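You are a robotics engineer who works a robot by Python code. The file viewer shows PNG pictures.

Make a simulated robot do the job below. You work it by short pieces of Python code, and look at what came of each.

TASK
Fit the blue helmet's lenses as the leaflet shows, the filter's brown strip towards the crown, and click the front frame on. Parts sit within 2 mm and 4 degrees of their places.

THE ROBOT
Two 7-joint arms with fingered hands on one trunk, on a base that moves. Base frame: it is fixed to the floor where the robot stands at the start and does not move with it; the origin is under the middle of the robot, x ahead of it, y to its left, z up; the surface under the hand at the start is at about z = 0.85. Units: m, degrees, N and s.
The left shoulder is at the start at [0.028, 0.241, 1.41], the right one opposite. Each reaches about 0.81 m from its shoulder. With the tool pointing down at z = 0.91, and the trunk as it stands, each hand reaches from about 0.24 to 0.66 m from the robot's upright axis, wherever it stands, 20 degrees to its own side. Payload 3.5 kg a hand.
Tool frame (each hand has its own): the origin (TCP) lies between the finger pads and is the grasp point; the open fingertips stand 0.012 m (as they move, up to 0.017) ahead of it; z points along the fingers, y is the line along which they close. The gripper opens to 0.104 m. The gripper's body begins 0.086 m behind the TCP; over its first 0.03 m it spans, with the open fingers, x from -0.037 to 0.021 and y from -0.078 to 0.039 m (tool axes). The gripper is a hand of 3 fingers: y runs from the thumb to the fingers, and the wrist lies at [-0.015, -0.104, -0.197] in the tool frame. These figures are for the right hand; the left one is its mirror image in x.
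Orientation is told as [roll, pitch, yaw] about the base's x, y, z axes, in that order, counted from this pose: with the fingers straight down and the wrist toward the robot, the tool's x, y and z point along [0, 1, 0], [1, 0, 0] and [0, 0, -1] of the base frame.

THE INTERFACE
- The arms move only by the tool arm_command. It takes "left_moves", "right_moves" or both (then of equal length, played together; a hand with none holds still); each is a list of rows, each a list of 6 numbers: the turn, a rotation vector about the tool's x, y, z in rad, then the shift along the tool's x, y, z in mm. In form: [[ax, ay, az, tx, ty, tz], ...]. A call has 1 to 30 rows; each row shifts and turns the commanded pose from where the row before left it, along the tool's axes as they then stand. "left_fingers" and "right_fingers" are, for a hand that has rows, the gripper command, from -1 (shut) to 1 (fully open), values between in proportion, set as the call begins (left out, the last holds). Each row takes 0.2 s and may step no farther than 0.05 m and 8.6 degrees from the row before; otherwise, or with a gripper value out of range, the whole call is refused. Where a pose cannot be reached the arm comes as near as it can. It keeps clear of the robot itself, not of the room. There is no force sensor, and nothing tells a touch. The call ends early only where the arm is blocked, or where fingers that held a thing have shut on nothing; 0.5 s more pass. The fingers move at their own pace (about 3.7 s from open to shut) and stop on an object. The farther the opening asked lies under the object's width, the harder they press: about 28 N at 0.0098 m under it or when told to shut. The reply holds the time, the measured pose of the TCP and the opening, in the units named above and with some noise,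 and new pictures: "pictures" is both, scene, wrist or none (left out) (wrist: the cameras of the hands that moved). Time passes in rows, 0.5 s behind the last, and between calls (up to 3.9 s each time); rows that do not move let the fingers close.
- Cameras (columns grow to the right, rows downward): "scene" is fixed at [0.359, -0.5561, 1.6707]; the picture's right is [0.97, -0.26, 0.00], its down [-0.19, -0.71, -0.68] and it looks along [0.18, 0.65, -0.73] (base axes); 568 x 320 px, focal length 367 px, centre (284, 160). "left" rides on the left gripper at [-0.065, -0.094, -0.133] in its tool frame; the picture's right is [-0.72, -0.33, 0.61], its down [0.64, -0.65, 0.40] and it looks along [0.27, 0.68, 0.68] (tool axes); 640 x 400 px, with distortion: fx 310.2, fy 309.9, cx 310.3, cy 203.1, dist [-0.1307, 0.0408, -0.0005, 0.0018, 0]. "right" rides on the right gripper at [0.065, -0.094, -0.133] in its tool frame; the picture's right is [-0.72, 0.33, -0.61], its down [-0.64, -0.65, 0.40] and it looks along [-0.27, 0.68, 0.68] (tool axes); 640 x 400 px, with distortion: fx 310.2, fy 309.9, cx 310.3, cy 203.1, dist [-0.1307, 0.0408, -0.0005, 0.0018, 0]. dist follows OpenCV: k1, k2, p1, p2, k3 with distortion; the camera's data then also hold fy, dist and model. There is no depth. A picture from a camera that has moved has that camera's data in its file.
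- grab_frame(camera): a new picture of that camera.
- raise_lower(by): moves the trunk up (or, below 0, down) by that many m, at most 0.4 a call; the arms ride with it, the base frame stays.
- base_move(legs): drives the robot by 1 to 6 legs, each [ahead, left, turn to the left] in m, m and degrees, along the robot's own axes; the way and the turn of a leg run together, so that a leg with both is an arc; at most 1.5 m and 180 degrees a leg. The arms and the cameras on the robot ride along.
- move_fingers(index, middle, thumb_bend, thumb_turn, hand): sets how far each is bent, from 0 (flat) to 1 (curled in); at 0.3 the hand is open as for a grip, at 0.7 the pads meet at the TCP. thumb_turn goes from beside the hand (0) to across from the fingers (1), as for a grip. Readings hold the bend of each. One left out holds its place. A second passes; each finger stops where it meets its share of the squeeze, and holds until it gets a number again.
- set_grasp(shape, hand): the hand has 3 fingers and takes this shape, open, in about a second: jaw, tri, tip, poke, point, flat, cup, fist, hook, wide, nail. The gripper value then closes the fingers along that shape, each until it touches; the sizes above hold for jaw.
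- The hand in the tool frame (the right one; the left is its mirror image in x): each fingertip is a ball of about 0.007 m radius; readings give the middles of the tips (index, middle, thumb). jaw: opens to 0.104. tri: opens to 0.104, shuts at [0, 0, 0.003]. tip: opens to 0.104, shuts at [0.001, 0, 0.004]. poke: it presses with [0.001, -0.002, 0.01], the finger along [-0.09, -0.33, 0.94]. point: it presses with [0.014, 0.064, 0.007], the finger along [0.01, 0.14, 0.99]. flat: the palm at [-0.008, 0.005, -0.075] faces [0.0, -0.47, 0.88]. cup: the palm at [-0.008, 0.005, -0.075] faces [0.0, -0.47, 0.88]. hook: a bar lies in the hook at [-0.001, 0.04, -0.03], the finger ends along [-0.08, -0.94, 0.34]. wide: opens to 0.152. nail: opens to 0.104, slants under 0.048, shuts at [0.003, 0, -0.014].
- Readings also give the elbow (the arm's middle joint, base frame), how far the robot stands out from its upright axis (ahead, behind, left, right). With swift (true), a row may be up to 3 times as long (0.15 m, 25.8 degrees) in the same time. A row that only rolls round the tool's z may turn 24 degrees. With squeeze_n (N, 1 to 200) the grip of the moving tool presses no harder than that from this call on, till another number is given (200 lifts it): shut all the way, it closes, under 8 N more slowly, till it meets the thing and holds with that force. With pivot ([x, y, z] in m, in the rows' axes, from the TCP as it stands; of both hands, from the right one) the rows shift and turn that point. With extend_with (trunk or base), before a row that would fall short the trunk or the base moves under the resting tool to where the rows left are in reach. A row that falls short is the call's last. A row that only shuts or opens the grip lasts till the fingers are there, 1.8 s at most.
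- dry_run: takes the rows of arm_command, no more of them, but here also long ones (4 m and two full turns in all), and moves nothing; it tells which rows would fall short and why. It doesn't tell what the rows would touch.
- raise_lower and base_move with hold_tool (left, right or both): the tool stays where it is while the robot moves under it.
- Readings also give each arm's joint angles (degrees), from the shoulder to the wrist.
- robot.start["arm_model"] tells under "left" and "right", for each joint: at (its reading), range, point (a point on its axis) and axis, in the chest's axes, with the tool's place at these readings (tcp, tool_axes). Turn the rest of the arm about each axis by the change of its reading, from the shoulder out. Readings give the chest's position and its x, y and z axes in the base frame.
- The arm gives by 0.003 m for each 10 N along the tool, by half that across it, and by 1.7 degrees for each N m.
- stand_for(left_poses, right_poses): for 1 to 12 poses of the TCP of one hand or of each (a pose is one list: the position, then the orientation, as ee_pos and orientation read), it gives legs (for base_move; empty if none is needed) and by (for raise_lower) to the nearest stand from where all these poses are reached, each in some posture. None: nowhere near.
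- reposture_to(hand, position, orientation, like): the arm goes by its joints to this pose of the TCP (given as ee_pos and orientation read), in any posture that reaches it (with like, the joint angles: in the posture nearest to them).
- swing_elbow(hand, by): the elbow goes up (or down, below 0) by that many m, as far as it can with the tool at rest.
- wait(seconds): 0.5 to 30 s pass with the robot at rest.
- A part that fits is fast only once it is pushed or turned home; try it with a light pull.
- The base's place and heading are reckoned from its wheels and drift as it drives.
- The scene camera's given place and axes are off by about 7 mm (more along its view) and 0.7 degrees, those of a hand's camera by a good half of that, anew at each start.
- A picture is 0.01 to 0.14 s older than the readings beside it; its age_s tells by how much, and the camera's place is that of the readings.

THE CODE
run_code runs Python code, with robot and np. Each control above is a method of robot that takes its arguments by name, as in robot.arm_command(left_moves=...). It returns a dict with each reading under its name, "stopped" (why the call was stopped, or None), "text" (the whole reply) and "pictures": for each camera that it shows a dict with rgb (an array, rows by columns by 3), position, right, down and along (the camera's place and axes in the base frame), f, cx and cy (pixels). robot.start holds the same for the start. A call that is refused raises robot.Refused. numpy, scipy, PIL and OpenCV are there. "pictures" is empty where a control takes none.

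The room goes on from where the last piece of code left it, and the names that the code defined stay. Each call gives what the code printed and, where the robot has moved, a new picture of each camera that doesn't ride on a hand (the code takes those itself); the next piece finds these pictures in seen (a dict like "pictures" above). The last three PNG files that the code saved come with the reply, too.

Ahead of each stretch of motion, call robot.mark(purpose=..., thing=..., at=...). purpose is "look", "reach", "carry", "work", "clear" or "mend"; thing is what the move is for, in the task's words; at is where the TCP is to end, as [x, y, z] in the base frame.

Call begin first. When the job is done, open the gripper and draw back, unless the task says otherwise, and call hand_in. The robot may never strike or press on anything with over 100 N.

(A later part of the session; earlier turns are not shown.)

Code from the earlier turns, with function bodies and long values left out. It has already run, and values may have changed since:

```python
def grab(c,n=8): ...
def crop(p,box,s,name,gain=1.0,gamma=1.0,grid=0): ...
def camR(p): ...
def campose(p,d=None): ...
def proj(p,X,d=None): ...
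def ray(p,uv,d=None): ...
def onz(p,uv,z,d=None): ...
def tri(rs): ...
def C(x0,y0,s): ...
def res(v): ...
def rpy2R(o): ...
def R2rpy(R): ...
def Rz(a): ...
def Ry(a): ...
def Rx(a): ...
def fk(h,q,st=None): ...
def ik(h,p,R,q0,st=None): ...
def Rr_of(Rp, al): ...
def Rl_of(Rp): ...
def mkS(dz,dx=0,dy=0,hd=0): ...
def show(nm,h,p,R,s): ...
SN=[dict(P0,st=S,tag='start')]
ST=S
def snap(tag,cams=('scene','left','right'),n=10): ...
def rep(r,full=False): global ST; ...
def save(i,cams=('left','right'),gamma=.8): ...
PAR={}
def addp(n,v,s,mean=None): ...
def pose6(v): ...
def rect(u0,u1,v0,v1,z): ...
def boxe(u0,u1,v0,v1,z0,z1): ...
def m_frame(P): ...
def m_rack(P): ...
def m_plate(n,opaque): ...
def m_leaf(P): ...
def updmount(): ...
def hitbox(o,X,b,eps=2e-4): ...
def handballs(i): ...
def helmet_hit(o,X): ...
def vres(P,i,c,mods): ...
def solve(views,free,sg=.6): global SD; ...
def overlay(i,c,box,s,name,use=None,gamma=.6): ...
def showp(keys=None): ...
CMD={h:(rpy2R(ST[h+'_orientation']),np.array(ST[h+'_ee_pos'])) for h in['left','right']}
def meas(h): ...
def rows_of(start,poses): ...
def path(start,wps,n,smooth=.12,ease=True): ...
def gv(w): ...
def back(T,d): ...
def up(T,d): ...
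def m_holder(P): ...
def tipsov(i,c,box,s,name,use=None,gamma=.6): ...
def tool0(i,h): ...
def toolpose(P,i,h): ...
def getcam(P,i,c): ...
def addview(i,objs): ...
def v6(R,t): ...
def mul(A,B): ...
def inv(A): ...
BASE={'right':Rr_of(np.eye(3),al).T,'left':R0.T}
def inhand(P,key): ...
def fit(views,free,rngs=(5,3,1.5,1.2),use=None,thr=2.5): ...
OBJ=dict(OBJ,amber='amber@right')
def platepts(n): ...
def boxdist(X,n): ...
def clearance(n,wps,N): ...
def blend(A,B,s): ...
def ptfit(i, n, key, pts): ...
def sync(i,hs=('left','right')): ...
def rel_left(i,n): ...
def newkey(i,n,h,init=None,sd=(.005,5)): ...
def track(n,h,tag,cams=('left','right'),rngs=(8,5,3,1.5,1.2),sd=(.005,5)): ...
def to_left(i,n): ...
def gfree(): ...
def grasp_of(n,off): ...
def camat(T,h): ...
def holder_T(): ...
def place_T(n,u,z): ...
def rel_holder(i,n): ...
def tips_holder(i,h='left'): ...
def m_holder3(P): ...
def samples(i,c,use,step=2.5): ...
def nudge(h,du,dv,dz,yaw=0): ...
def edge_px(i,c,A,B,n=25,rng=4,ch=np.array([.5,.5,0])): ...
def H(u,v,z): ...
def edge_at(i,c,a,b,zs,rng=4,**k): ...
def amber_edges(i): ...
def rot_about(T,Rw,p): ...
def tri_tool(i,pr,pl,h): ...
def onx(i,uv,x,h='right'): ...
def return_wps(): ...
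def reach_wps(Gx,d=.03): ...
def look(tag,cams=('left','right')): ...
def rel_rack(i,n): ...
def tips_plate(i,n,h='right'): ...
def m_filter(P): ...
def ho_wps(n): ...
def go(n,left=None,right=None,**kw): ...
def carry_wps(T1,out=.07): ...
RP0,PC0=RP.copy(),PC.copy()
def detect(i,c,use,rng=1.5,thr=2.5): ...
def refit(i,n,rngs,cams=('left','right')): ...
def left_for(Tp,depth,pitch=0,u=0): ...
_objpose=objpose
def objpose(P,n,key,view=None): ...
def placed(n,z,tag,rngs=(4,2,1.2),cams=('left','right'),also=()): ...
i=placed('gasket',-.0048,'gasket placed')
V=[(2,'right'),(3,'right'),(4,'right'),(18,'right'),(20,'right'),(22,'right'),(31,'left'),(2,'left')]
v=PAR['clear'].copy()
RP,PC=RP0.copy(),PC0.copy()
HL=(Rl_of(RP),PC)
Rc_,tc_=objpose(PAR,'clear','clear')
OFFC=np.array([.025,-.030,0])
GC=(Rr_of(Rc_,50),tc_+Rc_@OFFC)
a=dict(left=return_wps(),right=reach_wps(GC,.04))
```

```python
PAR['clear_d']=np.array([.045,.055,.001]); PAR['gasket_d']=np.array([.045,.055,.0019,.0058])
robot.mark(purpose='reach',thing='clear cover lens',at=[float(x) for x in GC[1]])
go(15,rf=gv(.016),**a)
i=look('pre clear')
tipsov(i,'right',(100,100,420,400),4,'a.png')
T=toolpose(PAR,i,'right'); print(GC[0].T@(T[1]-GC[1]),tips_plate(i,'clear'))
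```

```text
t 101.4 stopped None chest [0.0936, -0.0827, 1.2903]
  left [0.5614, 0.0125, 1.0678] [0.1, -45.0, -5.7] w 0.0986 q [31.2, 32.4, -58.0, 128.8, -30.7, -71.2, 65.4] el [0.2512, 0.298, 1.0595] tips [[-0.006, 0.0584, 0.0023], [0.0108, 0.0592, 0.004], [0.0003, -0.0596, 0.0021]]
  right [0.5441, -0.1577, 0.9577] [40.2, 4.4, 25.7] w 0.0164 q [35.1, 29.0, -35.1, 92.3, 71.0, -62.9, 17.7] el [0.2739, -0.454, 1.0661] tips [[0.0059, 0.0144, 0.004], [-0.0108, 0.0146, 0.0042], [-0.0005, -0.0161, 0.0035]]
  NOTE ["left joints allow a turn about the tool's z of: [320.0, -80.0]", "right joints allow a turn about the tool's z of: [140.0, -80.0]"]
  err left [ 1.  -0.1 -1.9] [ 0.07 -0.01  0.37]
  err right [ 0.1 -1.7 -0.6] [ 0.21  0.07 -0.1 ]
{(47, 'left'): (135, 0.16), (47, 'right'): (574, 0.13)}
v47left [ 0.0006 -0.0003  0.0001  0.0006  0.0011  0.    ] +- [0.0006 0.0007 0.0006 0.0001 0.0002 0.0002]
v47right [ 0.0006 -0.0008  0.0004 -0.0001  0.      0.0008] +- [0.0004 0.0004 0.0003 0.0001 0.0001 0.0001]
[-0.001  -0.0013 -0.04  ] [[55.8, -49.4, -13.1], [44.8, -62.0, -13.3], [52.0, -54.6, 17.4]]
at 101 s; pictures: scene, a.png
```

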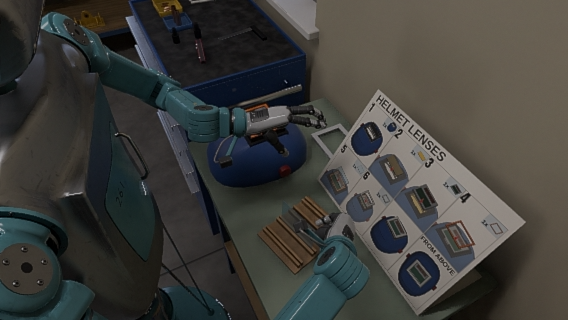

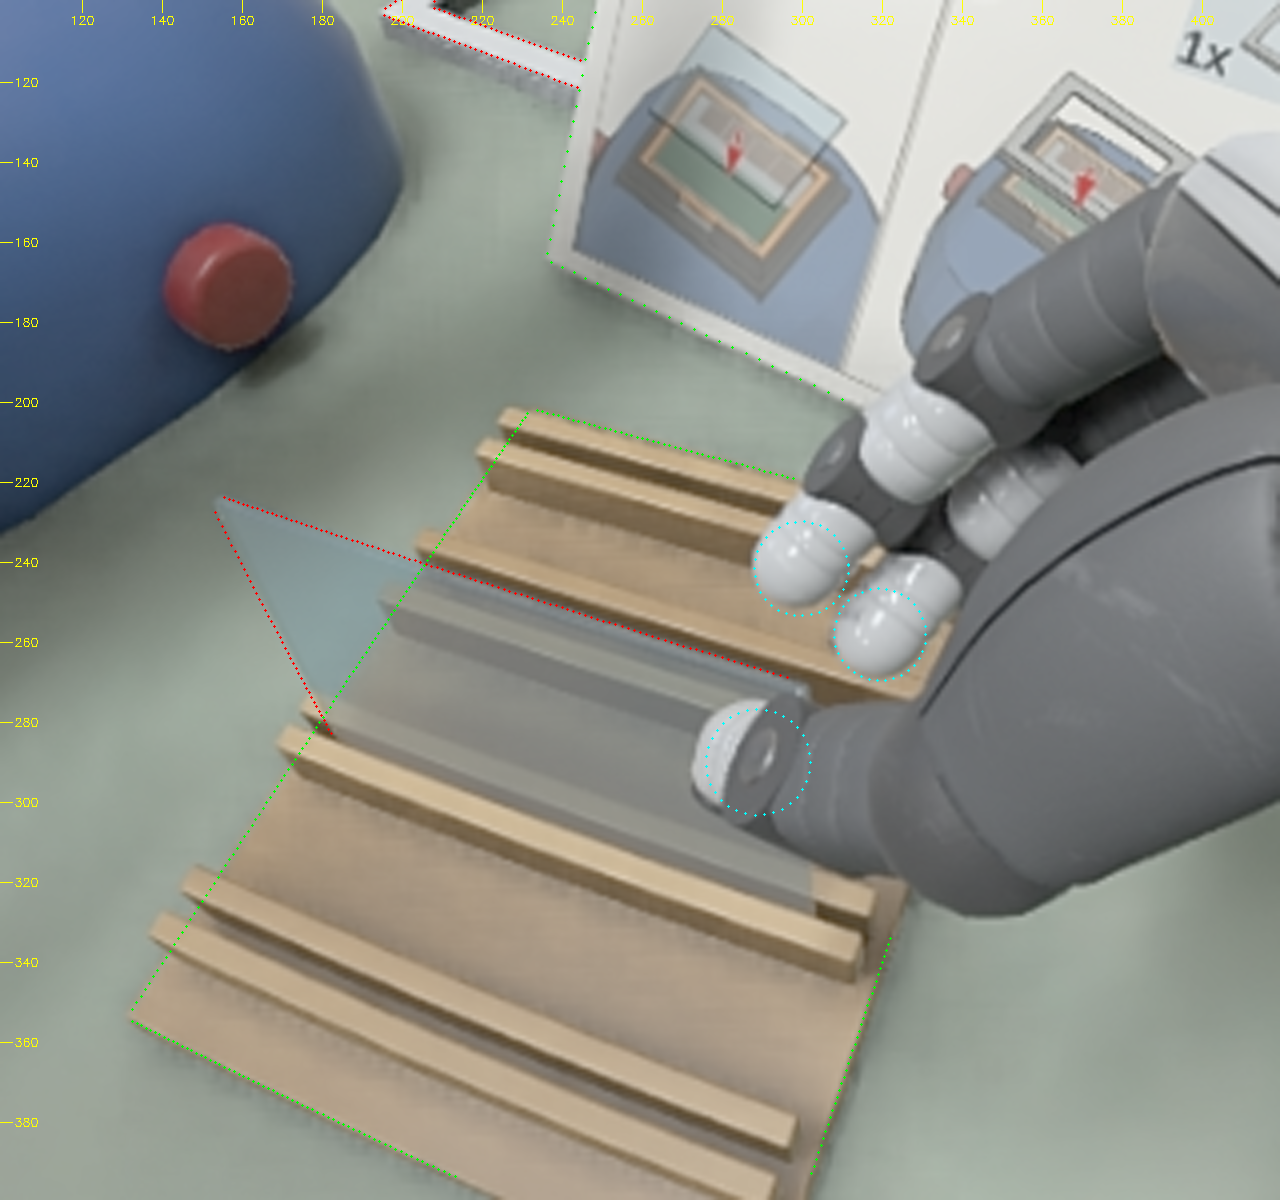

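```python
sync(47)
GC=(GC[0],tc_+Rc_@(OFFC+[0,0,.001]))
go(5,right=[GC])
go(1,rf=-1,squeeze_n=7); go(3,rf=-1)
T=mul(inv(meas('right')),objpose(PAR,'clear','clear')); addp('clear@right0',v6(BASE['right'].T@T[0],BASE['right'].T@T[1]),[.005]*3+[5]*3); OBJ['clear']='clear@right0'
HR=mul((RP,PC),inv(inhand(PAR,OBJ['clear'])))
robot.mark(purpose='carry',thing='clear cover lens',at=[float(x) for x in HR[1]])
go(4,right=[(GC[0],GC[1]+Rc_[:,0]*.025)])
i=track('clear','right','clear lifted',rngs=(8,5,3,2,1.2),sd=(.002,4)); print(rel_rack(i,'clear'),tips_plate(i,'clear'))
tipsov(i,'right',(100,100,420,400),4,'a.png')
```

```text
t 102.7 stopped None chest [0.0937, -0.0826, 1.2903]
  left [0.5614, 0.0128, 1.0677] [0.1, -44.9, -5.6] w 0.0986 q [31.2, 32.4, -57.9, 128.8, -30.7, -71.2, 65.4] el [0.2533, 0.298, 1.0534] tips [[-0.006, 0.0584, 0.0023], [0.0108, 0.0592, 0.004], [0.0003, -0.0596, 0.0021]]
  right [0.5302, -0.1339, 0.9285] [40.2, 4.5, 25.7] w 0.0164 q [32.2, 26.6, -37.3, 91.9, 67.2, -59.4, 18.1] el [0.2655, -0.4412, 1.0558] tips [[0.0059, 0.0144, 0.004], [-0.0108, 0.0146, 0.0042], [-0.0005, -0.0161, 0.0035]]
  NOTE ["right joints allow a turn about the tool's z of: [140.0, -80.0]"]
  err right [0.4 0.5 0.7] [ 0.16  0.16 -0.1 ]
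t 104.4 stopped None chest [0.0937, -0.0826, 1.2903]
  left [0.5614, 0.0128, 1.0677] [0.0, -44.9, -5.6] w 0.0986 q [31.2, 32.4, -57.9, 128.8, -30.7, -71.2, 65.4] el [0.2533, 0.298, 1.0534] tips [[-0.006, 0.0584, 0.0023], [0.0108, 0.0592, 0.004], [0.0003, -0.0596, 0.0021]]
  right [0.5305, -0.134, 0.929] [40.2, 4.4, 25.7] w 0.0 q [32.2, 26.7, -37.2, 91.9, 67.2, -59.4, 18.0] el [0.265, -0.4438, 1.0528] tips [[0.0061, 0.0063, 0.0033], [-0.0124, 0.0061, 0.0056], [0.0, -0.0055, 0.003]]
  NOTE ["right joints allow a turn about the tool's z of: [140.0, -80.0]"]
  err right [0.7 0.4 1.2] [ 0.21  0.07 -0.1 ]
t 105.1 stopped None chest [0.0937, -0.0826, 1.2903]
  left [0.5614, 0.0128, 1.0677] [0.0, -44.9, -5.6] w 0.0986 q [31.2, 32.4, -57.9, 128.8, -30.7, -71.2, 65.4] el [0.2533, 0.298, 1.0534] tips [[-0.006, 0.0584, 0.0023], [0.0108, 0.0592, 0.004], [0.0003, -0.0596, 0.0021]]
  right [0.5305, -0.1346, 0.9286] [40.2, 4.4, 25.7] w 0.0 q [32.2, 26.7, -37.2, 91.9, 67.2, -59.4, 18.0] el [0.265, -0.4438, 1.0528] tips [[0.0061, 0.0063, 0.0033], [-0.0124, 0.0061, 0.0056], [0.0, -0.0055, 0.003]]
  NOTE ["right joints allow a turn about the tool's z of: [140.0, -80.0]"]
  err right [ 0.7 -0.2  0.8] [ 0.21  0.07 -0.1 ]
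t 106.4 stopped None chest [0.0937, -0.0826, 1.2903]
  left [0.5614, 0.0128, 1.0677] [0.0, -44.9, -5.6] w 0.0986 q [31.2, 32.4, -57.9, 128.8, -30.7, -71.2, 65.4] el [0.2533, 0.298, 1.0534] tips [[-0.006, 0.0584, 0.0023], [0.0108, 0.0592, 0.004], [0.0003, -0.0596, 0.0021]]
  right [0.5323, -0.1329, 0.9521] [40.2, 4.5, 25.6] w 0.0 q [34.0, 27.1, -36.8, 94.6, 66.9, -61.9, 21.5] el [0.2747, -0.4412, 1.0623] tips [[0.0055, 0.0067, 0.0041], [-0.0124, 0.0062, 0.0037], [0.0, -0.0055, 0.003]]
  NOTE ["right joints allow a turn about the tool's z of: [150.0, -80.0]"]
  err right [ 0.7  0.6 -0.6] [ 0.16  0.16 -0.2 ]
{(48, 'left'): (140, 0.13), (48, 'right'): (541, 0.13)}
v48left [ 0.0006 -0.0003  0.0001  0.0007  0.0011  0.0001] +- [0.0006 0.0007 0.0006 0.0001 0.0002 0.0002]
v48right [ 0.0005 -0.0006  0.0007 -0.0002  0.0005  0.0007] +- [0.0005 0.0004 0.0004 0.0001 0.0001 0.0001]
{(48, 'left'): (140, 0.13), (48, 'right'): (702, 0.13)}
clear@right48 [-0.031   0.0256 -0.0001 -2.7392  3.2361  9.1147] +- [0.0004 0.0002 0.0002 0.1663 0.1012 0.2393]
rel left [ -0.1243  -0.1246  -0.0774  24.3456 -38.7444   6.2557]
[ 0.0229 -0.      0.0002 -2.8748  3.2517  0.9287] [[27.4, -23.1, -6.2], [15.9, -36.8, -7.0], [23.9, -28.5, 5.6]]
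at 106 s; pictures: scene, a.png
```

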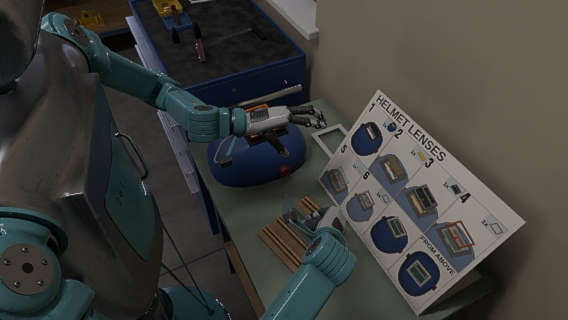

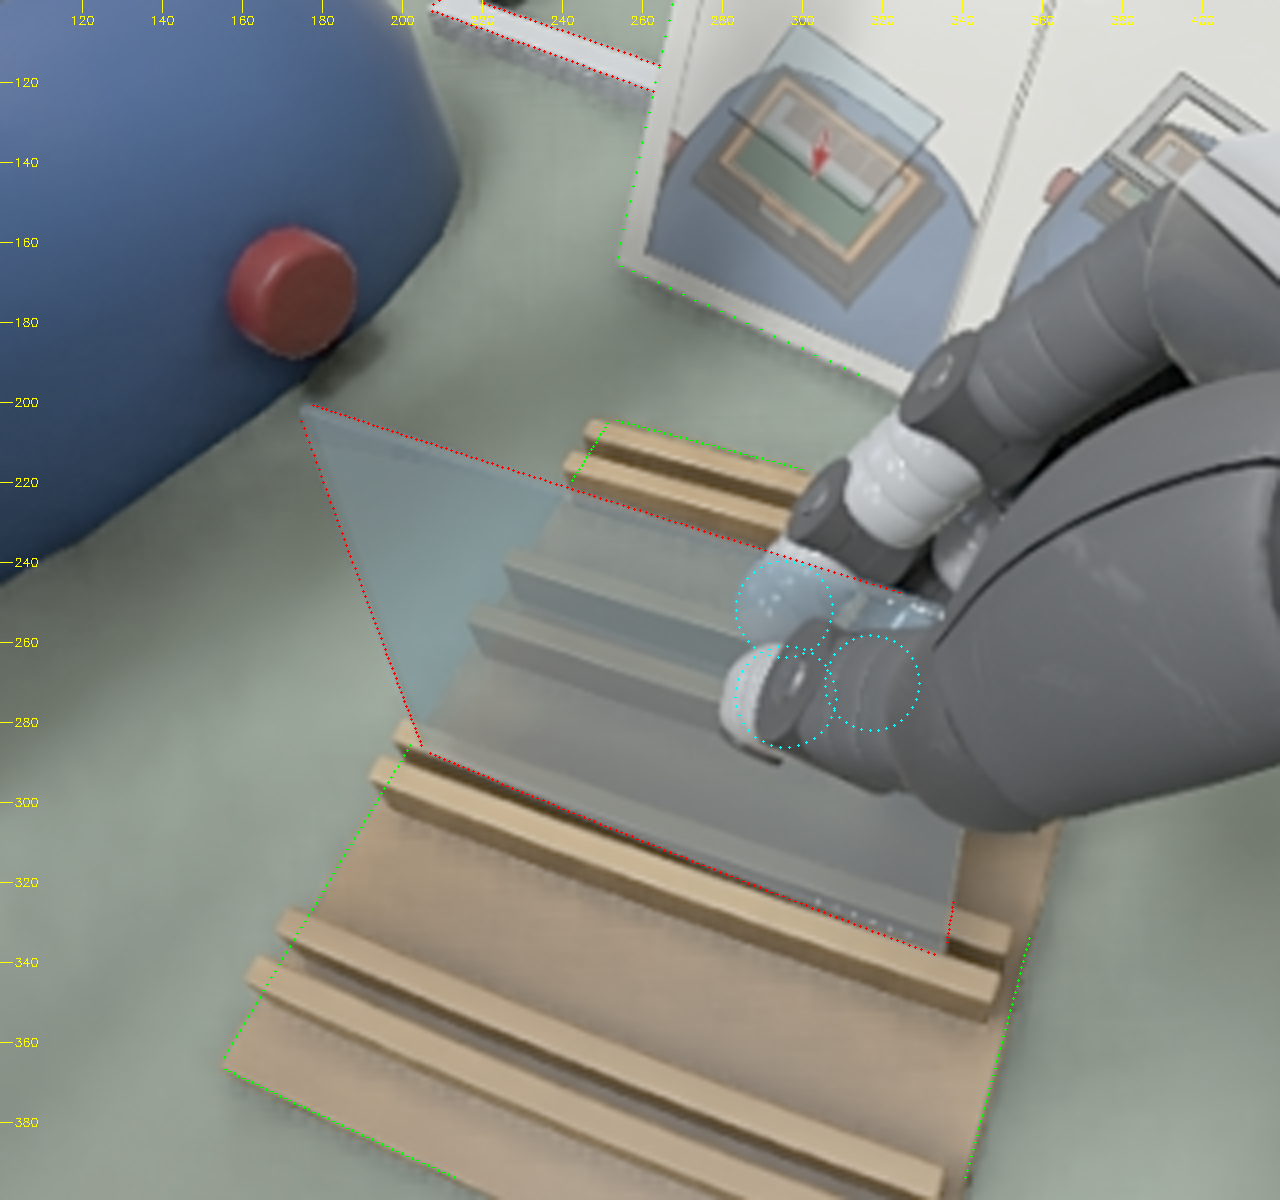

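```python
sync(48,['right']); wps=ho_wps('clear'); wps[0]=(wps[0][0],wps[0][1]+[.025,0,-.035]); clearance('clear',wps,14); txt=go(14,right=wps,dry=True); print(txt)
if txt.startswith('every'):
    go(15,right=wps)
    i=track('clear','right','HO clear',rngs=(10,7,4,2,1.2),sd=(.005,8)); print(tips_plate(i,'clear'))
    tipsov(i,'right',(100,120,400,390),4,'a.png'); tipsov(i,'left',(240,120,520,400),4,'b.png')
```

```text
[[ 77.  71.  65.  59.  54.  51.  47.  40.  32.  28.  27.  25.  24.  23.]
 [134. 134. 134. 137. 140. 144. 144. 135. 125. 118. 115. 113. 112. 111.]]
every row is in reach
right fingertips at the last pose, as now bent (base frame): [[0.607, -0.014, 1.06], [0.597, -0.026, 1.051], [0.594, -0.018, 1.066]]
t 109.8 stopped None chest [0.0937, -0.0825, 1.2902]
  left [0.5614, 0.0128, 1.0677] [0.0, -44.9, -5.6] w 0.0986 q [31.2, 32.4, -57.9, 128.8, -30.7, -71.2, 65.4] el [0.2496, 0.3035, 1.0571] tips [[-0.006, 0.0584, 0.0023], [0.0108, 0.0592, 0.004], [0.0003, -0.0596, 0.0021]]
  right [0.5994, -0.0212, 1.0636] [43.5, 41.7, -2.5] w 0.0 q [62.9, 3.5, -41.7, 66.8, 61.3, -85.5, 73.3] el [0.3878, -0.3235, 1.1526] tips [[0.0055, 0.0067, 0.0041], [-0.0124, 0.0062, 0.0037], [-0.0013, -0.0065, 0.0027]]
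  NOTE ["right joints allow a turn about the tool's z of: [40.0, -90.0]"]
  err right [-1.   0.8 -0.2] [-0.16  0.   -0.03]
{(49, 'left'): (109, 0.15), (49, 'right'): (303, 0.14)}
v49left [ 0.0006 -0.0004  0.0004  0.0006  0.001   0.0002] +- [0.0006 0.0007 0.0006 0.0002 0.0002 0.0002]
v49right [ 0.0002  0.0004 -0.0003 -0.0003  0.0002 -0.0004] +- [0.0005 0.0006 0.0004 0.0002 0.0001 0.0001]
{(49, 'left'): (237, 0.22), (49, 'right'): (380, 0.13)}
clear@right49 [-0.0302  0.0256 -0.0002 -3.2555  2.4869  8.962 ] +- [0.0002 0.0002 0.0001 0.1368 0.0932 0.1036]
rel left [-0.0014 -0.0006 -0.0332 -0.9759 -0.6631 -0.27  ]
[[26.6, -22.8, -6.6], [15.2, -36.6, -7.4], [22.6, -29.6, 6.0]]
at 110 s; pictures: scene, a.png, b.png
```

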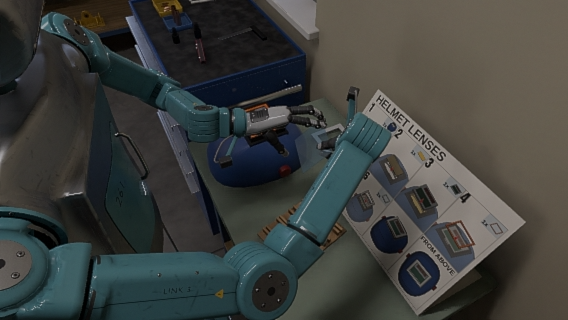

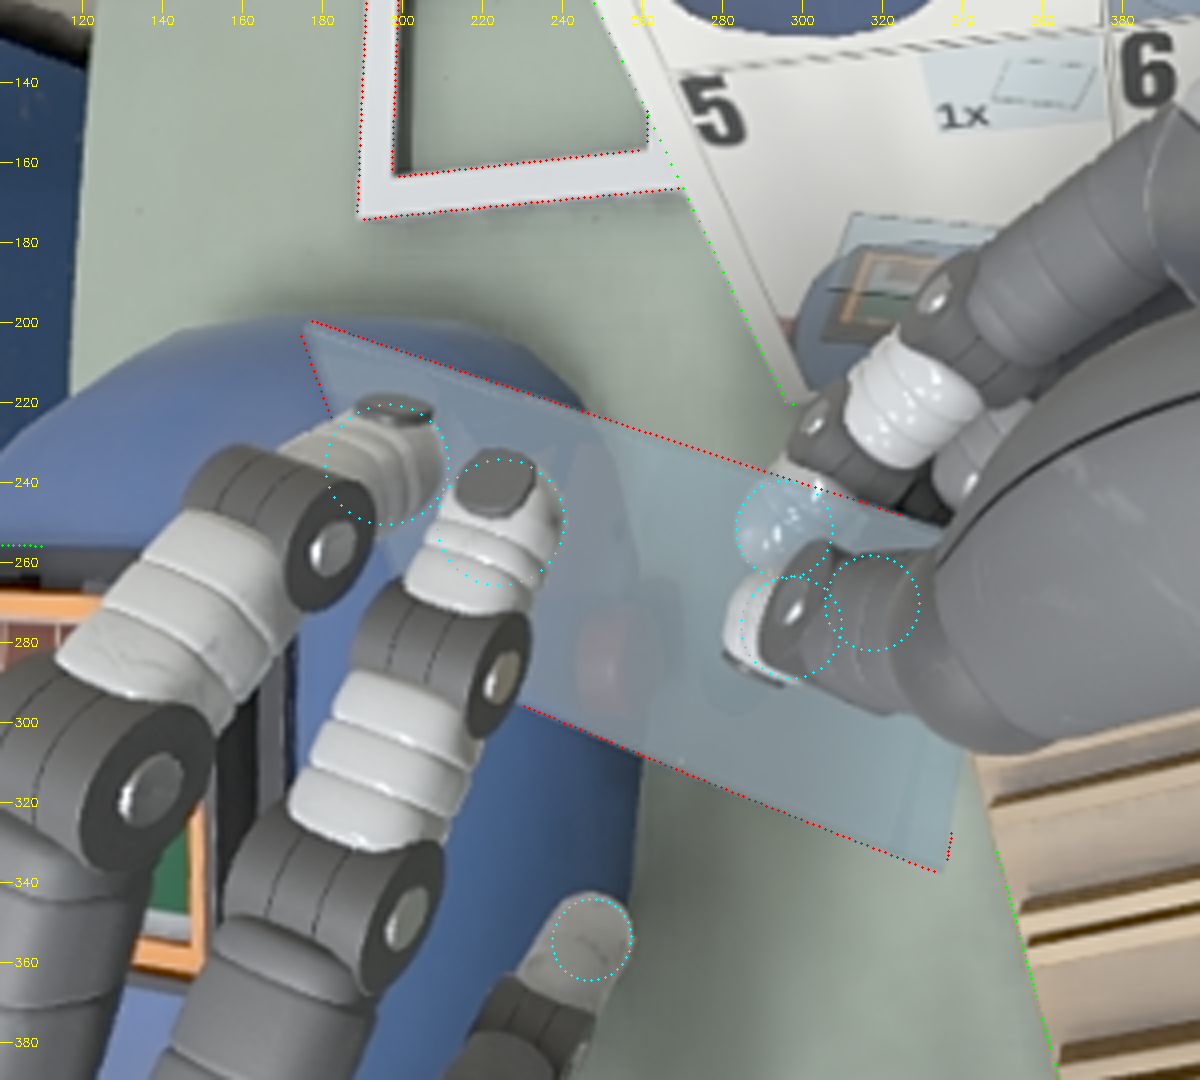

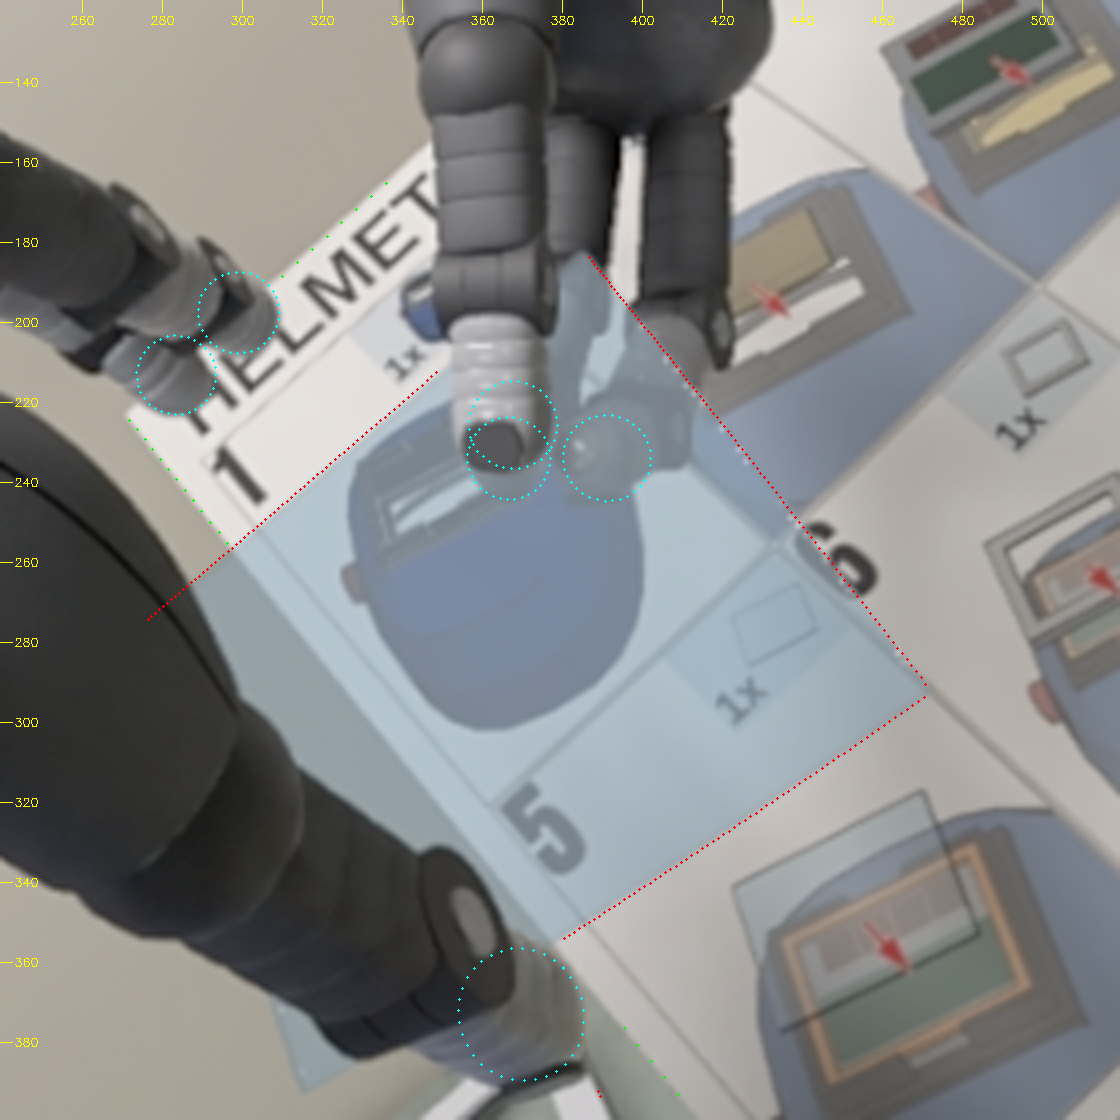

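```python
import inspect
sync(49)
TL=left_for(objpose(PAR,'clear',OBJ['clear'],49),.0035,1.0,0)
print(TL[1], CMD['left'][1], v6(*mul(inv(CMD['left']),TL)))
save(49)
```

```text
[0.5817 0.0083 1.0466] [0.5622 0.0135 1.0686] [-0.0033 -0.0015  0.0296 -1.6632 -0.9758  0.2813]
at 110 s; pictures: left.png, right.png
```

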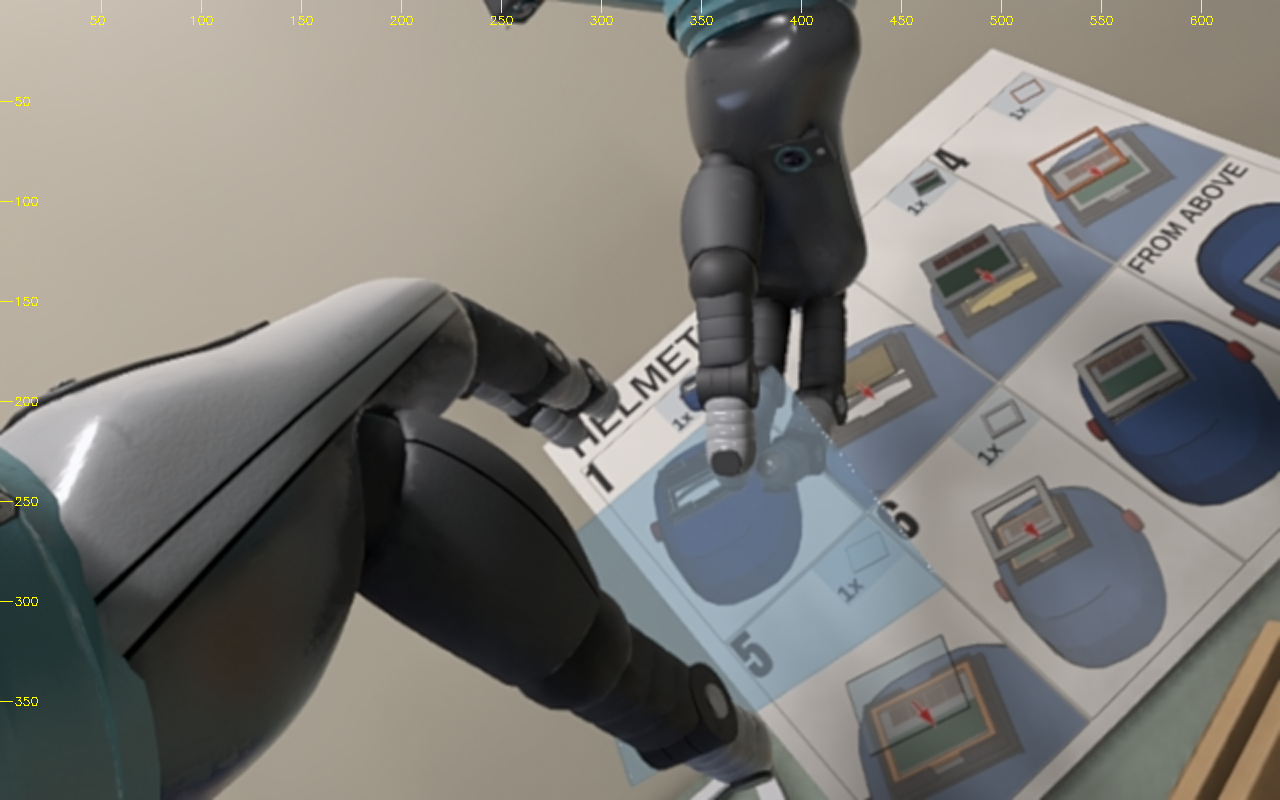

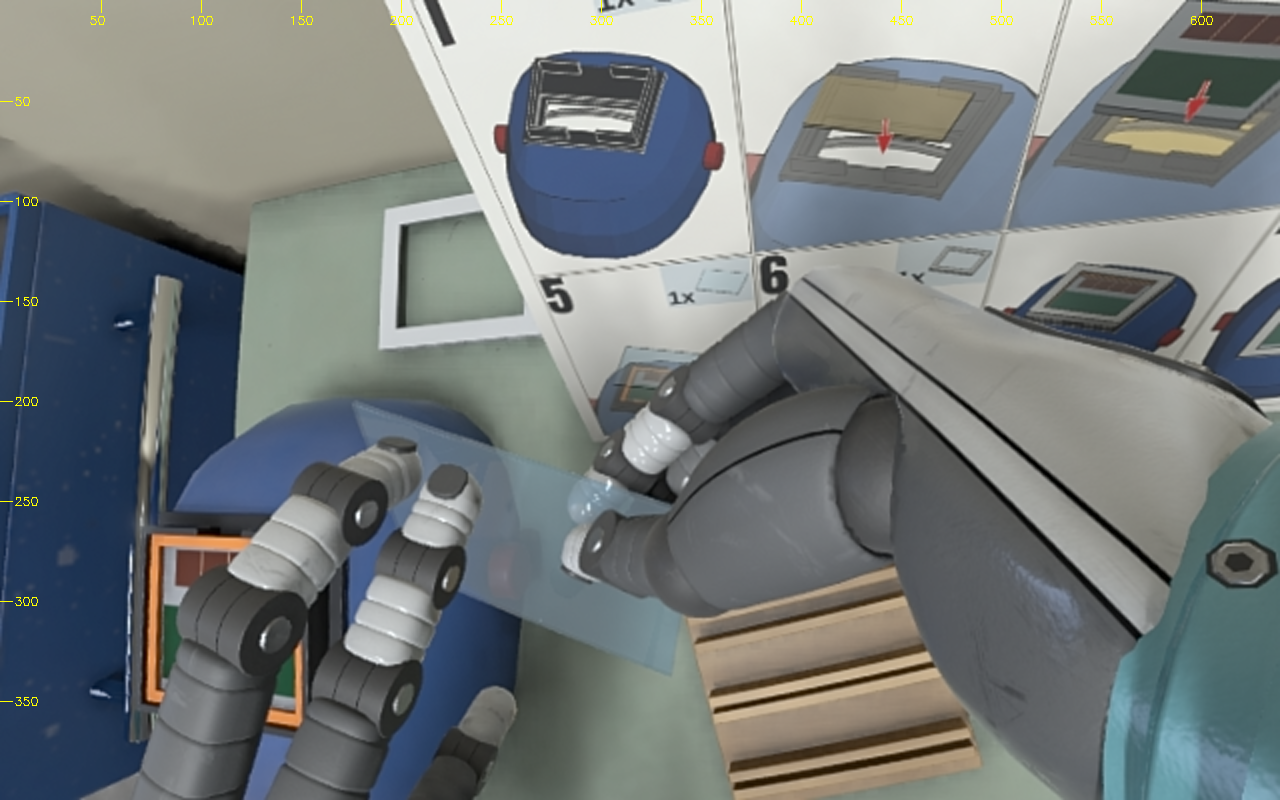

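```python
for i,s in enumerate(SN):
    o=s.get('objs',{})
    for n in ('amber','filter','gasket','clear'):
        if n in o and '@' in o[n]:
            try:
                print(i,s['tag'],o[n],'L',tips_plate(i,n,'left'),'rel',rel_left(i,n), round(s['st']['left_gripper_opening'],4) if 'left_gripper_opening' in s['st'] else '')
            except Exception as e: print(i,n,e)
print([k for k in ST])
```

```text
5 lift amber amber@right L [[198.6, 64.0, -142.9], [201.1, 79.1, -150.6], [139.3, 102.3, -99.7]] rel [ -0.1603  -0.149   -0.062   26.3277 -41.5095   6.0485] 
6 HO amber amber@right L [[35.8, -6.7, 38.0], [36.3, 10.4, 40.0], [-46.4, 2.3, 33.5]] rel [ 0.0015 -0.0018 -0.0399 -1.6246  5.0067  1.5918] 
7 HO amber in amber@right7 L [[38.7, -8.5, -3.4], [38.0, 8.6, -3.3], [-43.9, -6.1, 1.5]] rel [ 0.0023  0.004  -0.0022  4.8625 -1.8789 -3.1085] 
8 eased amber@right8 L [[39.6, -9.2, -3.3], [39.5, 8.0, -3.0], [-42.9, -4.2, 2.4]] rel [ 0.0011  0.0035 -0.0028  3.982  -2.5225 -1.3438] 
9 left closed amber@right9 L [[30.7, -9.3, 0.2], [31.1, 8.7, 0.9], [-24.3, -1.2, 6.7]] rel [-0.0022  0.0015 -0.0066 -1.1764 -3.6702  1.8515] 
10 left reopened amber@right10 L [[36.3, -9.0, 2.2], [36.2, 7.7, 2.2], [-37.0, -2.2, 5.3]] rel [-0.0003  0.0022 -0.0072 -2.6664 -1.5571  1.1385] 
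11 left closed 2 amber@right11 L [[32.1, -7.8, 0.4], [32.3, 9.6, 0.4], [-30.3, -0.3, 0.2]] rel [-0.0008  0.0009 -0.004  -0.7604  0.9993  1.4771] 
12 right released amber@left12 L [[31.6, -7.8, -0.2], [31.3, 9.3, 1.6], [-31.2, -0.2, 0.3]] rel [-0.0014  0.0009 -0.0038 -0.8695  0.7839  1.5833] 
13 amber above amber@left13 L [[31.0, -7.8, 1.2], [30.9, 9.3, 2.7], [-31.7, -0.4, 1.2]] rel [-0.0009  0.0008 -0.0048  0.1107  1.2436  1.9209] 
14 amber down amber@left14 L [[30.9, -8.1, 1.4], [30.7, 9.0, 3.3], [-31.8, -0.9, 1.3]] rel [-0.0008  0.0011 -0.005  -1.3167  1.5355  1.6936] 
19 filter lifted filter@right19 L [[204.2, 25.9, -81.4], [206.4, 39.3, -91.0], [133.7, 94.0, -13.7]] rel [ -0.1013  -0.1078  -0.1167  20.8775 -50.1568  16.2696] 
20 filter set back filter@right20 L [[204.9, 84.9, -88.4], [204.3, 98.6, -97.7], [124.4, 136.6, -17.5]] rel [ -0.1044  -0.1252  -0.1298  31.4927 -46.4529   0.3281] 
21 filter repinched filter@right21 L [[204.6, 85.3, -90.5], [203.7, 99.0, -100.0], [124.1, 137.1, -19.6]] rel [ -0.1051  -0.1243  -0.1309  33.006  -46.5341  -0.7938] 
22 filter lifted 2 filter@right22 L [[179.6, 76.4, -91.9], [179.2, 89.8, -101.8], [100.8, 132.8, -22.7]] rel [ -0.0858  -0.1239  -0.1111  32.9444 -47.4852   1.5874] 
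23 HO filter filter@right23 L [[56.8, -5.9, 32.7], [56.9, 10.7, 31.4], [-62.0, 1.1, 33.7]] rel [ 0.0015  0.0005 -0.0349  1.0172  0.3578  0.2901] 
24 HO filter in filter@right24 L [[59.3, -9.6, 6.9], [59.4, 7.0, 6.6], [-59.4, -3.3, 0.8]] rel [-0.0011  0.0038 -0.0059 -2.4614  4.0201 -0.1541] 
25 HO filter closed filter@right25 L [[50.5, -6.4, 0.9], [50.5, 8.9, 0.8], [-49.9, -2.3, -1.0]] rel [ 0.0002  0.002  -0.0037 -0.5299  1.785  -1.1613] 
26 filter released by right filter@left26 L [[50.8, -6.8, 1.5], [50.4, 9.7, 1.6], [-49.5, -2.3, -1.9]] rel [-0.0002  0.0022 -0.0034  1.0237  2.5402 -0.8413] 
27 filter above filter@left27 L [[50.5, -7.1, 1.7], [50.2, 9.4, 1.7], [-49.8, -2.3, -1.3]] rel [ 0.0001  0.0024 -0.0038  1.4073  2.3253 -0.7346] 
28 filter mouth filter@left28 L [[50.6, -7.0, 1.6], [50.3, 9.5, 1.6], [-49.7, -2.4, -1.5]] rel [-0.      0.0024 -0.0036  1.3756  2.3857 -0.7831] 
29 filter down filter@left29 L [[50.6, -7.1, 1.5], [50.3, 9.4, 1.5], [-49.7, -2.4, -1.3]] rel [-0.      0.0024 -0.0037  1.504   2.2291 -0.7708] 
33 gasket pinched gasket@right33 L [[200.0, 57.2, -10.4], [207.5, 64.3, -22.4], [130.2, 151.6, 7.2]] rel [ -0.0242  -0.1285  -0.1497  30.4016 -41.0537  34.5996] 
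34 gasket pinched 2 gasket@right34 L [[200.2, 57.3, -7.3], [207.9, 64.5, -19.2], [130.3, 151.7, 9.8]] rel [ -0.0239  -0.1282  -0.1503  29.8913 -40.5326  35.0897] 
35 gasket lifted gasket@right35 L [[177.9, 52.6, -5.1], [185.8, 59.7, -16.9], [111.0, 148.7, 14.0]] rel [ -0.0082  -0.118   -0.1351  27.0331 -41.2223  37.3877] 
36 HO gasket gasket@right36 L [[57.2, -7.9, 31.8], [58.8, 7.9, 31.7], [-61.1, -0.3, 35.2]] rel [ 0.0012  0.0017 -0.036  -0.2693 -0.8167  0.6223] 
37 HO gasket in gasket@right37 L [[58.0, -9.4, -0.7], [59.5, 6.4, -0.9], [-60.4, -2.1, -0.4]] rel [ 0.      0.0035 -0.002   0.1189  0.6041  0.441 ] 
38 HO gasket closed gasket@right38 L [[50.3, -9.0, -2.8], [50.2, 7.4, -3.5], [-52.2, 0.5, 2.7]] rel [-0.0014  0.0014 -0.0036  1.5479 -3.0582  2.41  ] 
39 HO gasket closed 2 gasket@right39 L [[50.2, -9.0, -2.6], [50.1, 7.4, -3.4], [-52.3, 0.4, 2.8]] rel [-0.0013  0.0014 -0.0037  1.8062 -3.0317  2.3214] 
40 HO gasket closed 3 gasket@right40 L [[50.2, -9.5, -3.1], [50.2, 7.6, -4.3], [-51.1, 0.6, 3.3]] rel [-0.0025  0.0017 -0.0033  1.4031 -3.0629  1.6079] 
41 gasket released by right gasket@left41 L [[50.1, -10.1, -4.7], [50.3, 7.4, -4.2], [-51.1, 1.2, 3.4]] rel [-0.0025  0.0015 -0.0033  0.4013 -3.1536  2.0709] 
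42 gasket above gasket@left42 L [[50.0, -10.3, -4.3], [50.0, 7.2, -4.0], [-51.3, 0.5, 3.6]] rel [-0.0023  0.002  -0.0035  1.1392 -3.1031  1.8143] 
43 gasket mouth gasket@left43 L [[49.8, -10.4, -3.8], [49.9, 7.1, -3.5], [-51.4, 0.5, 4.1]] rel [-0.0021  0.002  -0.004   1.0259 -3.07    1.8436] 
44 gasket mouth 2 gasket@left44 L [[50.0, -10.3, -4.1], [50.1, 7.2, -3.7], [-51.2, 0.4, 4.0]] rel [-0.0024  0.002  -0.0039  0.8602 -3.1921  1.7499] 
45 gasket down gasket@left45 L [[50.1, -8.0, -4.2], [49.7, 7.1, -3.6], [-51.5, 0.1, 4.3]] rel [-0.002   0.0022 -0.004  -0.1855 -3.3791  1.7233] 
48 clear lifted clear@right48 L [[198.7, 63.2, -98.0], [199.7, 77.1, -107.6], [107.9, 110.8, -39.3]] rel [ -0.1243  -0.1246  -0.0774  24.3456 -38.7444   6.2557] 
49 HO clear clear@right49 L [[60.1, -5.6, 30.1], [60.8, 11.2, 28.7], [-57.9, 0.1, 31.8]] rel [-0.0014 -0.0006 -0.0332 -0.9759 -0.6631 -0.27  ] 
['stopped', 'text', 'time', 'left_ee_pos', 'left_orientation', 'left_grip_width', 'left_shape', 'left_bend', 'left_fingertips', 'left_joint angles', 'left_elbow', 'right_ee_pos', 'right_orientation', 'right_grip_width', 'right_shape', 'right_bend', 'right_fingertips', 'right_joint angles', 'right_elbow', "right joints allow a turn about the tool's z of", 'trunk travel left (down, up)', 'robot x, y, heading', 'stands out', 'chest position', 'chest axes', 'pictures']
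at 110 s; pictures: none, as the robot has not moved
```

```python
robot.mark(purpose='reach',thing='clear cover lens',at=[float(x) for x in TL[1]])
go(5,left=[back(TL,.018),TL])
i=track('clear','right','HO clear in',rngs=(6,4,2,1.2))
print(i,tips_plate(i,'clear','left'))
tipsov(i,'right',(100,120,400,390),3,'r.png',['clear']); tipsov(i,'left',(240,120,520,400),3,'l.png',['clear'])
```

```text
t 111.1 stopped None chest [0.0938, -0.0827, 1.2896]
  left [0.5815, 0.0071, 1.0453] [-0.3, -46.8, -6.3] w 0.0986 q [31.1, 31.8, -59.4, 122.0, -35.0, -64.8, 70.7] el [0.253, 0.2949, 1.0541] tips [[-0.006, 0.0584, 0.0023], [0.0108, 0.0592, 0.004], [0.0003, -0.0596, 0.0021]]
  right [0.5993, -0.0213, 1.0637] [43.5, 41.6, -2.5] w 0.0 q [62.9, 3.5, -41.7, 67.0, 61.3, -85.5, 73.4] el [0.3854, -0.3222, 1.1522] tips [[0.0055, 0.0067, 0.0041], [-0.0124, 0.0062, 0.0037], [-0.0013, -0.0065, 0.0027]]
  NOTE ["left joints allow a turn about the tool's z of: [110.0, -80.0]"]
  err left [-0.2 -1.2 -1.3] [ 0.18 -0.11 -0.05]
{(50, 'left'): (105, 0.12), (50, 'right'): (566, 0.2)}
v50left [-0.0003 -0.0007 -0.0007 -0.0001  0.0001  0.0006] +- [0.0007 0.0007 0.0006 0.0002 0.0003 0.0002]
v50right [ 0.      0.0012 -0.0007 -0.0002  0.0004 -0.0005] +- [0.0005 0.0005 0.0004 0.0001 0.0001 0.0001]
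{(50, 'left'): (220, 0.19), (50, 'right'): (626, 0.22)}
clear@right50 [-0.0306  0.0256 -0.0005 -3.359   2.5974  9.1046] +- [0.0002 0.0002 0.0001 0.1543 0.1035 0.1101]
rel left [ 0.0004  0.004  -0.0036 -0.1041  1.3062  0.3778]
50 [[57.8, -10.4, 2.6], [58.8, 6.4, 1.0], [-60.1, -3.3, 0.2]]
at 111 s; pictures: scene, r.png, l.png
```

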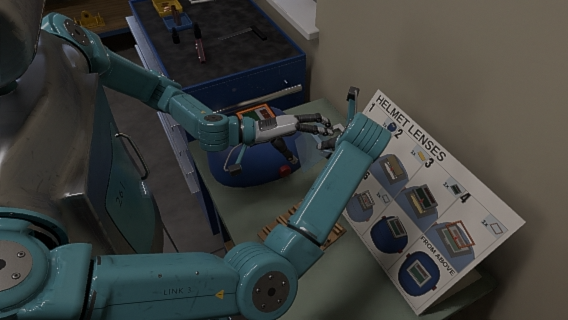

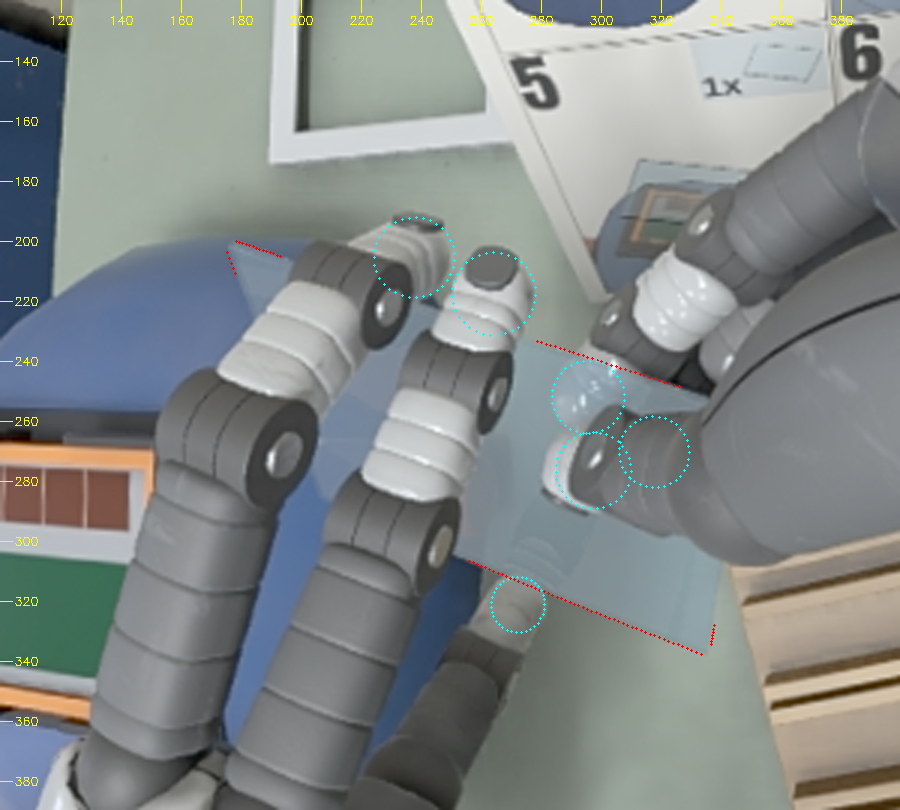

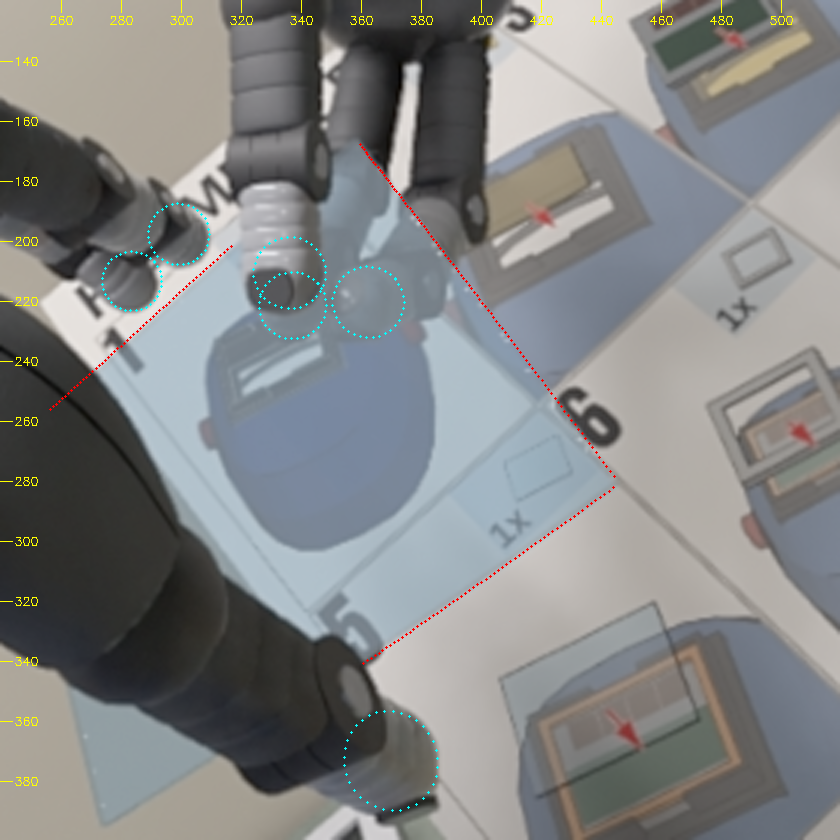

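```python
Rp,tp=objpose(PAR,'clear',OBJ['clear'],i)
T=(CMD['left'][0],CMD['left'][1]+Rp@np.array([.0002,.0014,0.]))
go(1,left=[T])
i=track('clear','right','HO clear trim',rngs=(4,2,1.2))
print(i,tips_plate(i,'clear','left'))
```

```text
t 111.6 stopped None chest [0.0938, -0.0826, 1.2896]
  left [0.5821, 0.0083, 1.0453] [-0.3, -46.8, -6.4] w 0.0986 q [31.1, 32.1, -59.3, 122.0, -34.8, -64.5, 70.8] el [0.2491, 0.2984, 1.0569] tips [[-0.006, 0.0584, 0.0023], [0.0108, 0.0592, 0.004], [0.0003, -0.0596, 0.0021]]
  right [0.5994, -0.0213, 1.0636] [43.5, 41.6, -2.5] w 0.0 q [62.9, 3.5, -41.7, 67.0, 61.3, -85.5, 73.3] el [0.3854, -0.3222, 1.1522] tips [[0.0055, 0.0067, 0.0041], [-0.0124, 0.0062, 0.0037], [-0.0013, -0.0065, 0.0027]]
  NOTE ["left joints allow a turn about the tool's z of: [110.0, -80.0]"]
  err left [ 0.1 -1.4 -1.4] [ 0.18 -0.11 -0.15]
{(51, 'left'): (95, 0.11), (51, 'right'): (548, 0.21)}
v51left [-0.     -0.0006 -0.0003  0.0004  0.0003  0.0005] +- [0.0007 0.0007 0.0006 0.0002 0.0003 0.0002]
v51right [-0.      0.0013 -0.0007 -0.0002  0.0004 -0.0004] +- [0.0005 0.0005 0.0004 0.0001 0.0001 0.0001]
{(51, 'left'): (216, 0.2), (51, 'right'): (607, 0.18)}
clear@right51 [-0.0304  0.0258 -0.0004 -3.3475  2.5276  9.0971] +- [0.0002 0.0002 0.0001 0.1574 0.1055 0.1169]
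rel left [ 0.0004  0.0021 -0.0038 -0.1257  1.1855  0.4209]
51 [[57.9, -8.5, 2.7], [58.9, 8.3, 1.0], [-60.0, -1.4, 0.4]]
at 112 s; pictures: scene
```

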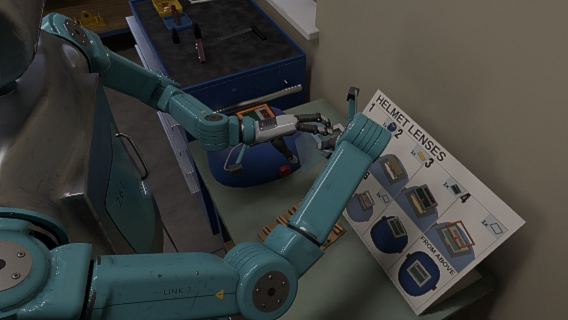

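```python
go(1,lf=-1,squeeze_n=7)
i=track('clear','right','HO clear closed',rngs=(4,2,1.2))
print(i,tips_plate(i,'clear','left'))
tipsov(i,'right',(100,120,400,390),3,'r.png',['clear']); tipsov(i,'left',(240,120,520,400),3,'l.png',['clear'])
```

```text
t 112.9 stopped None chest [0.0938, -0.0826, 1.2896]
  left [0.5819, 0.0082, 1.0451] [-0.3, -46.8, -6.4] w 0.0845 q [31.1, 32.1, -59.3, 122.0, -34.8, -64.6, 70.8] el [0.2491, 0.2984, 1.0569] tips [[-0.0068, 0.0508, 0.0037], [0.0107, 0.0516, 0.004], [-0.0005, -0.0488, 0.0029]]
  right [0.5994, -0.0214, 1.0638] [43.5, 41.6, -2.5] w 0.0 q [63.0, 3.5, -41.7, 67.0, 61.3, -85.5, 73.3] el [0.3854, -0.3222, 1.1522] tips [[0.0055, 0.0067, 0.0041], [-0.0124, 0.0062, 0.0037], [-0.0013, -0.0065, 0.0027]]
  NOTE ["left joints allow a turn about the tool's z of: [110.0, -80.0]"]
  err left [-0.1 -1.5 -1.6] [ 0.18 -0.11 -0.15]
{(52, 'left'): (121, 0.12), (52, 'right'): (575, 0.24)}
v52left [-0.0001 -0.0005 -0.0004  0.0003  0.0005  0.0005] +- [0.0005 0.0007 0.0006 0.0001 0.0002 0.0002]
v52right [ 0.0001  0.0012 -0.0007 -0.0002  0.0004 -0.0004] +- [0.0005 0.0005 0.0004 0.0001 0.0001 0.0001]
{(52, 'left'): (220, 0.12), (52, 'right'): (624, 0.24)}
clear@right52 [-0.0297  0.0259  0.0001 -2.9728  2.4641  8.3925] +- [0.0002 0.0002 0.0001 0.1598 0.1182 0.118 ]
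rel left [ 0.0012  0.0023 -0.0026  0.2979  1.0759 -0.3322]
52 [[49.6, -8.8, -0.1], [50.3, 8.7, -0.5], [-50.0, -3.1, -1.2]]
at 113 s; pictures: scene, r.png, l.png
```

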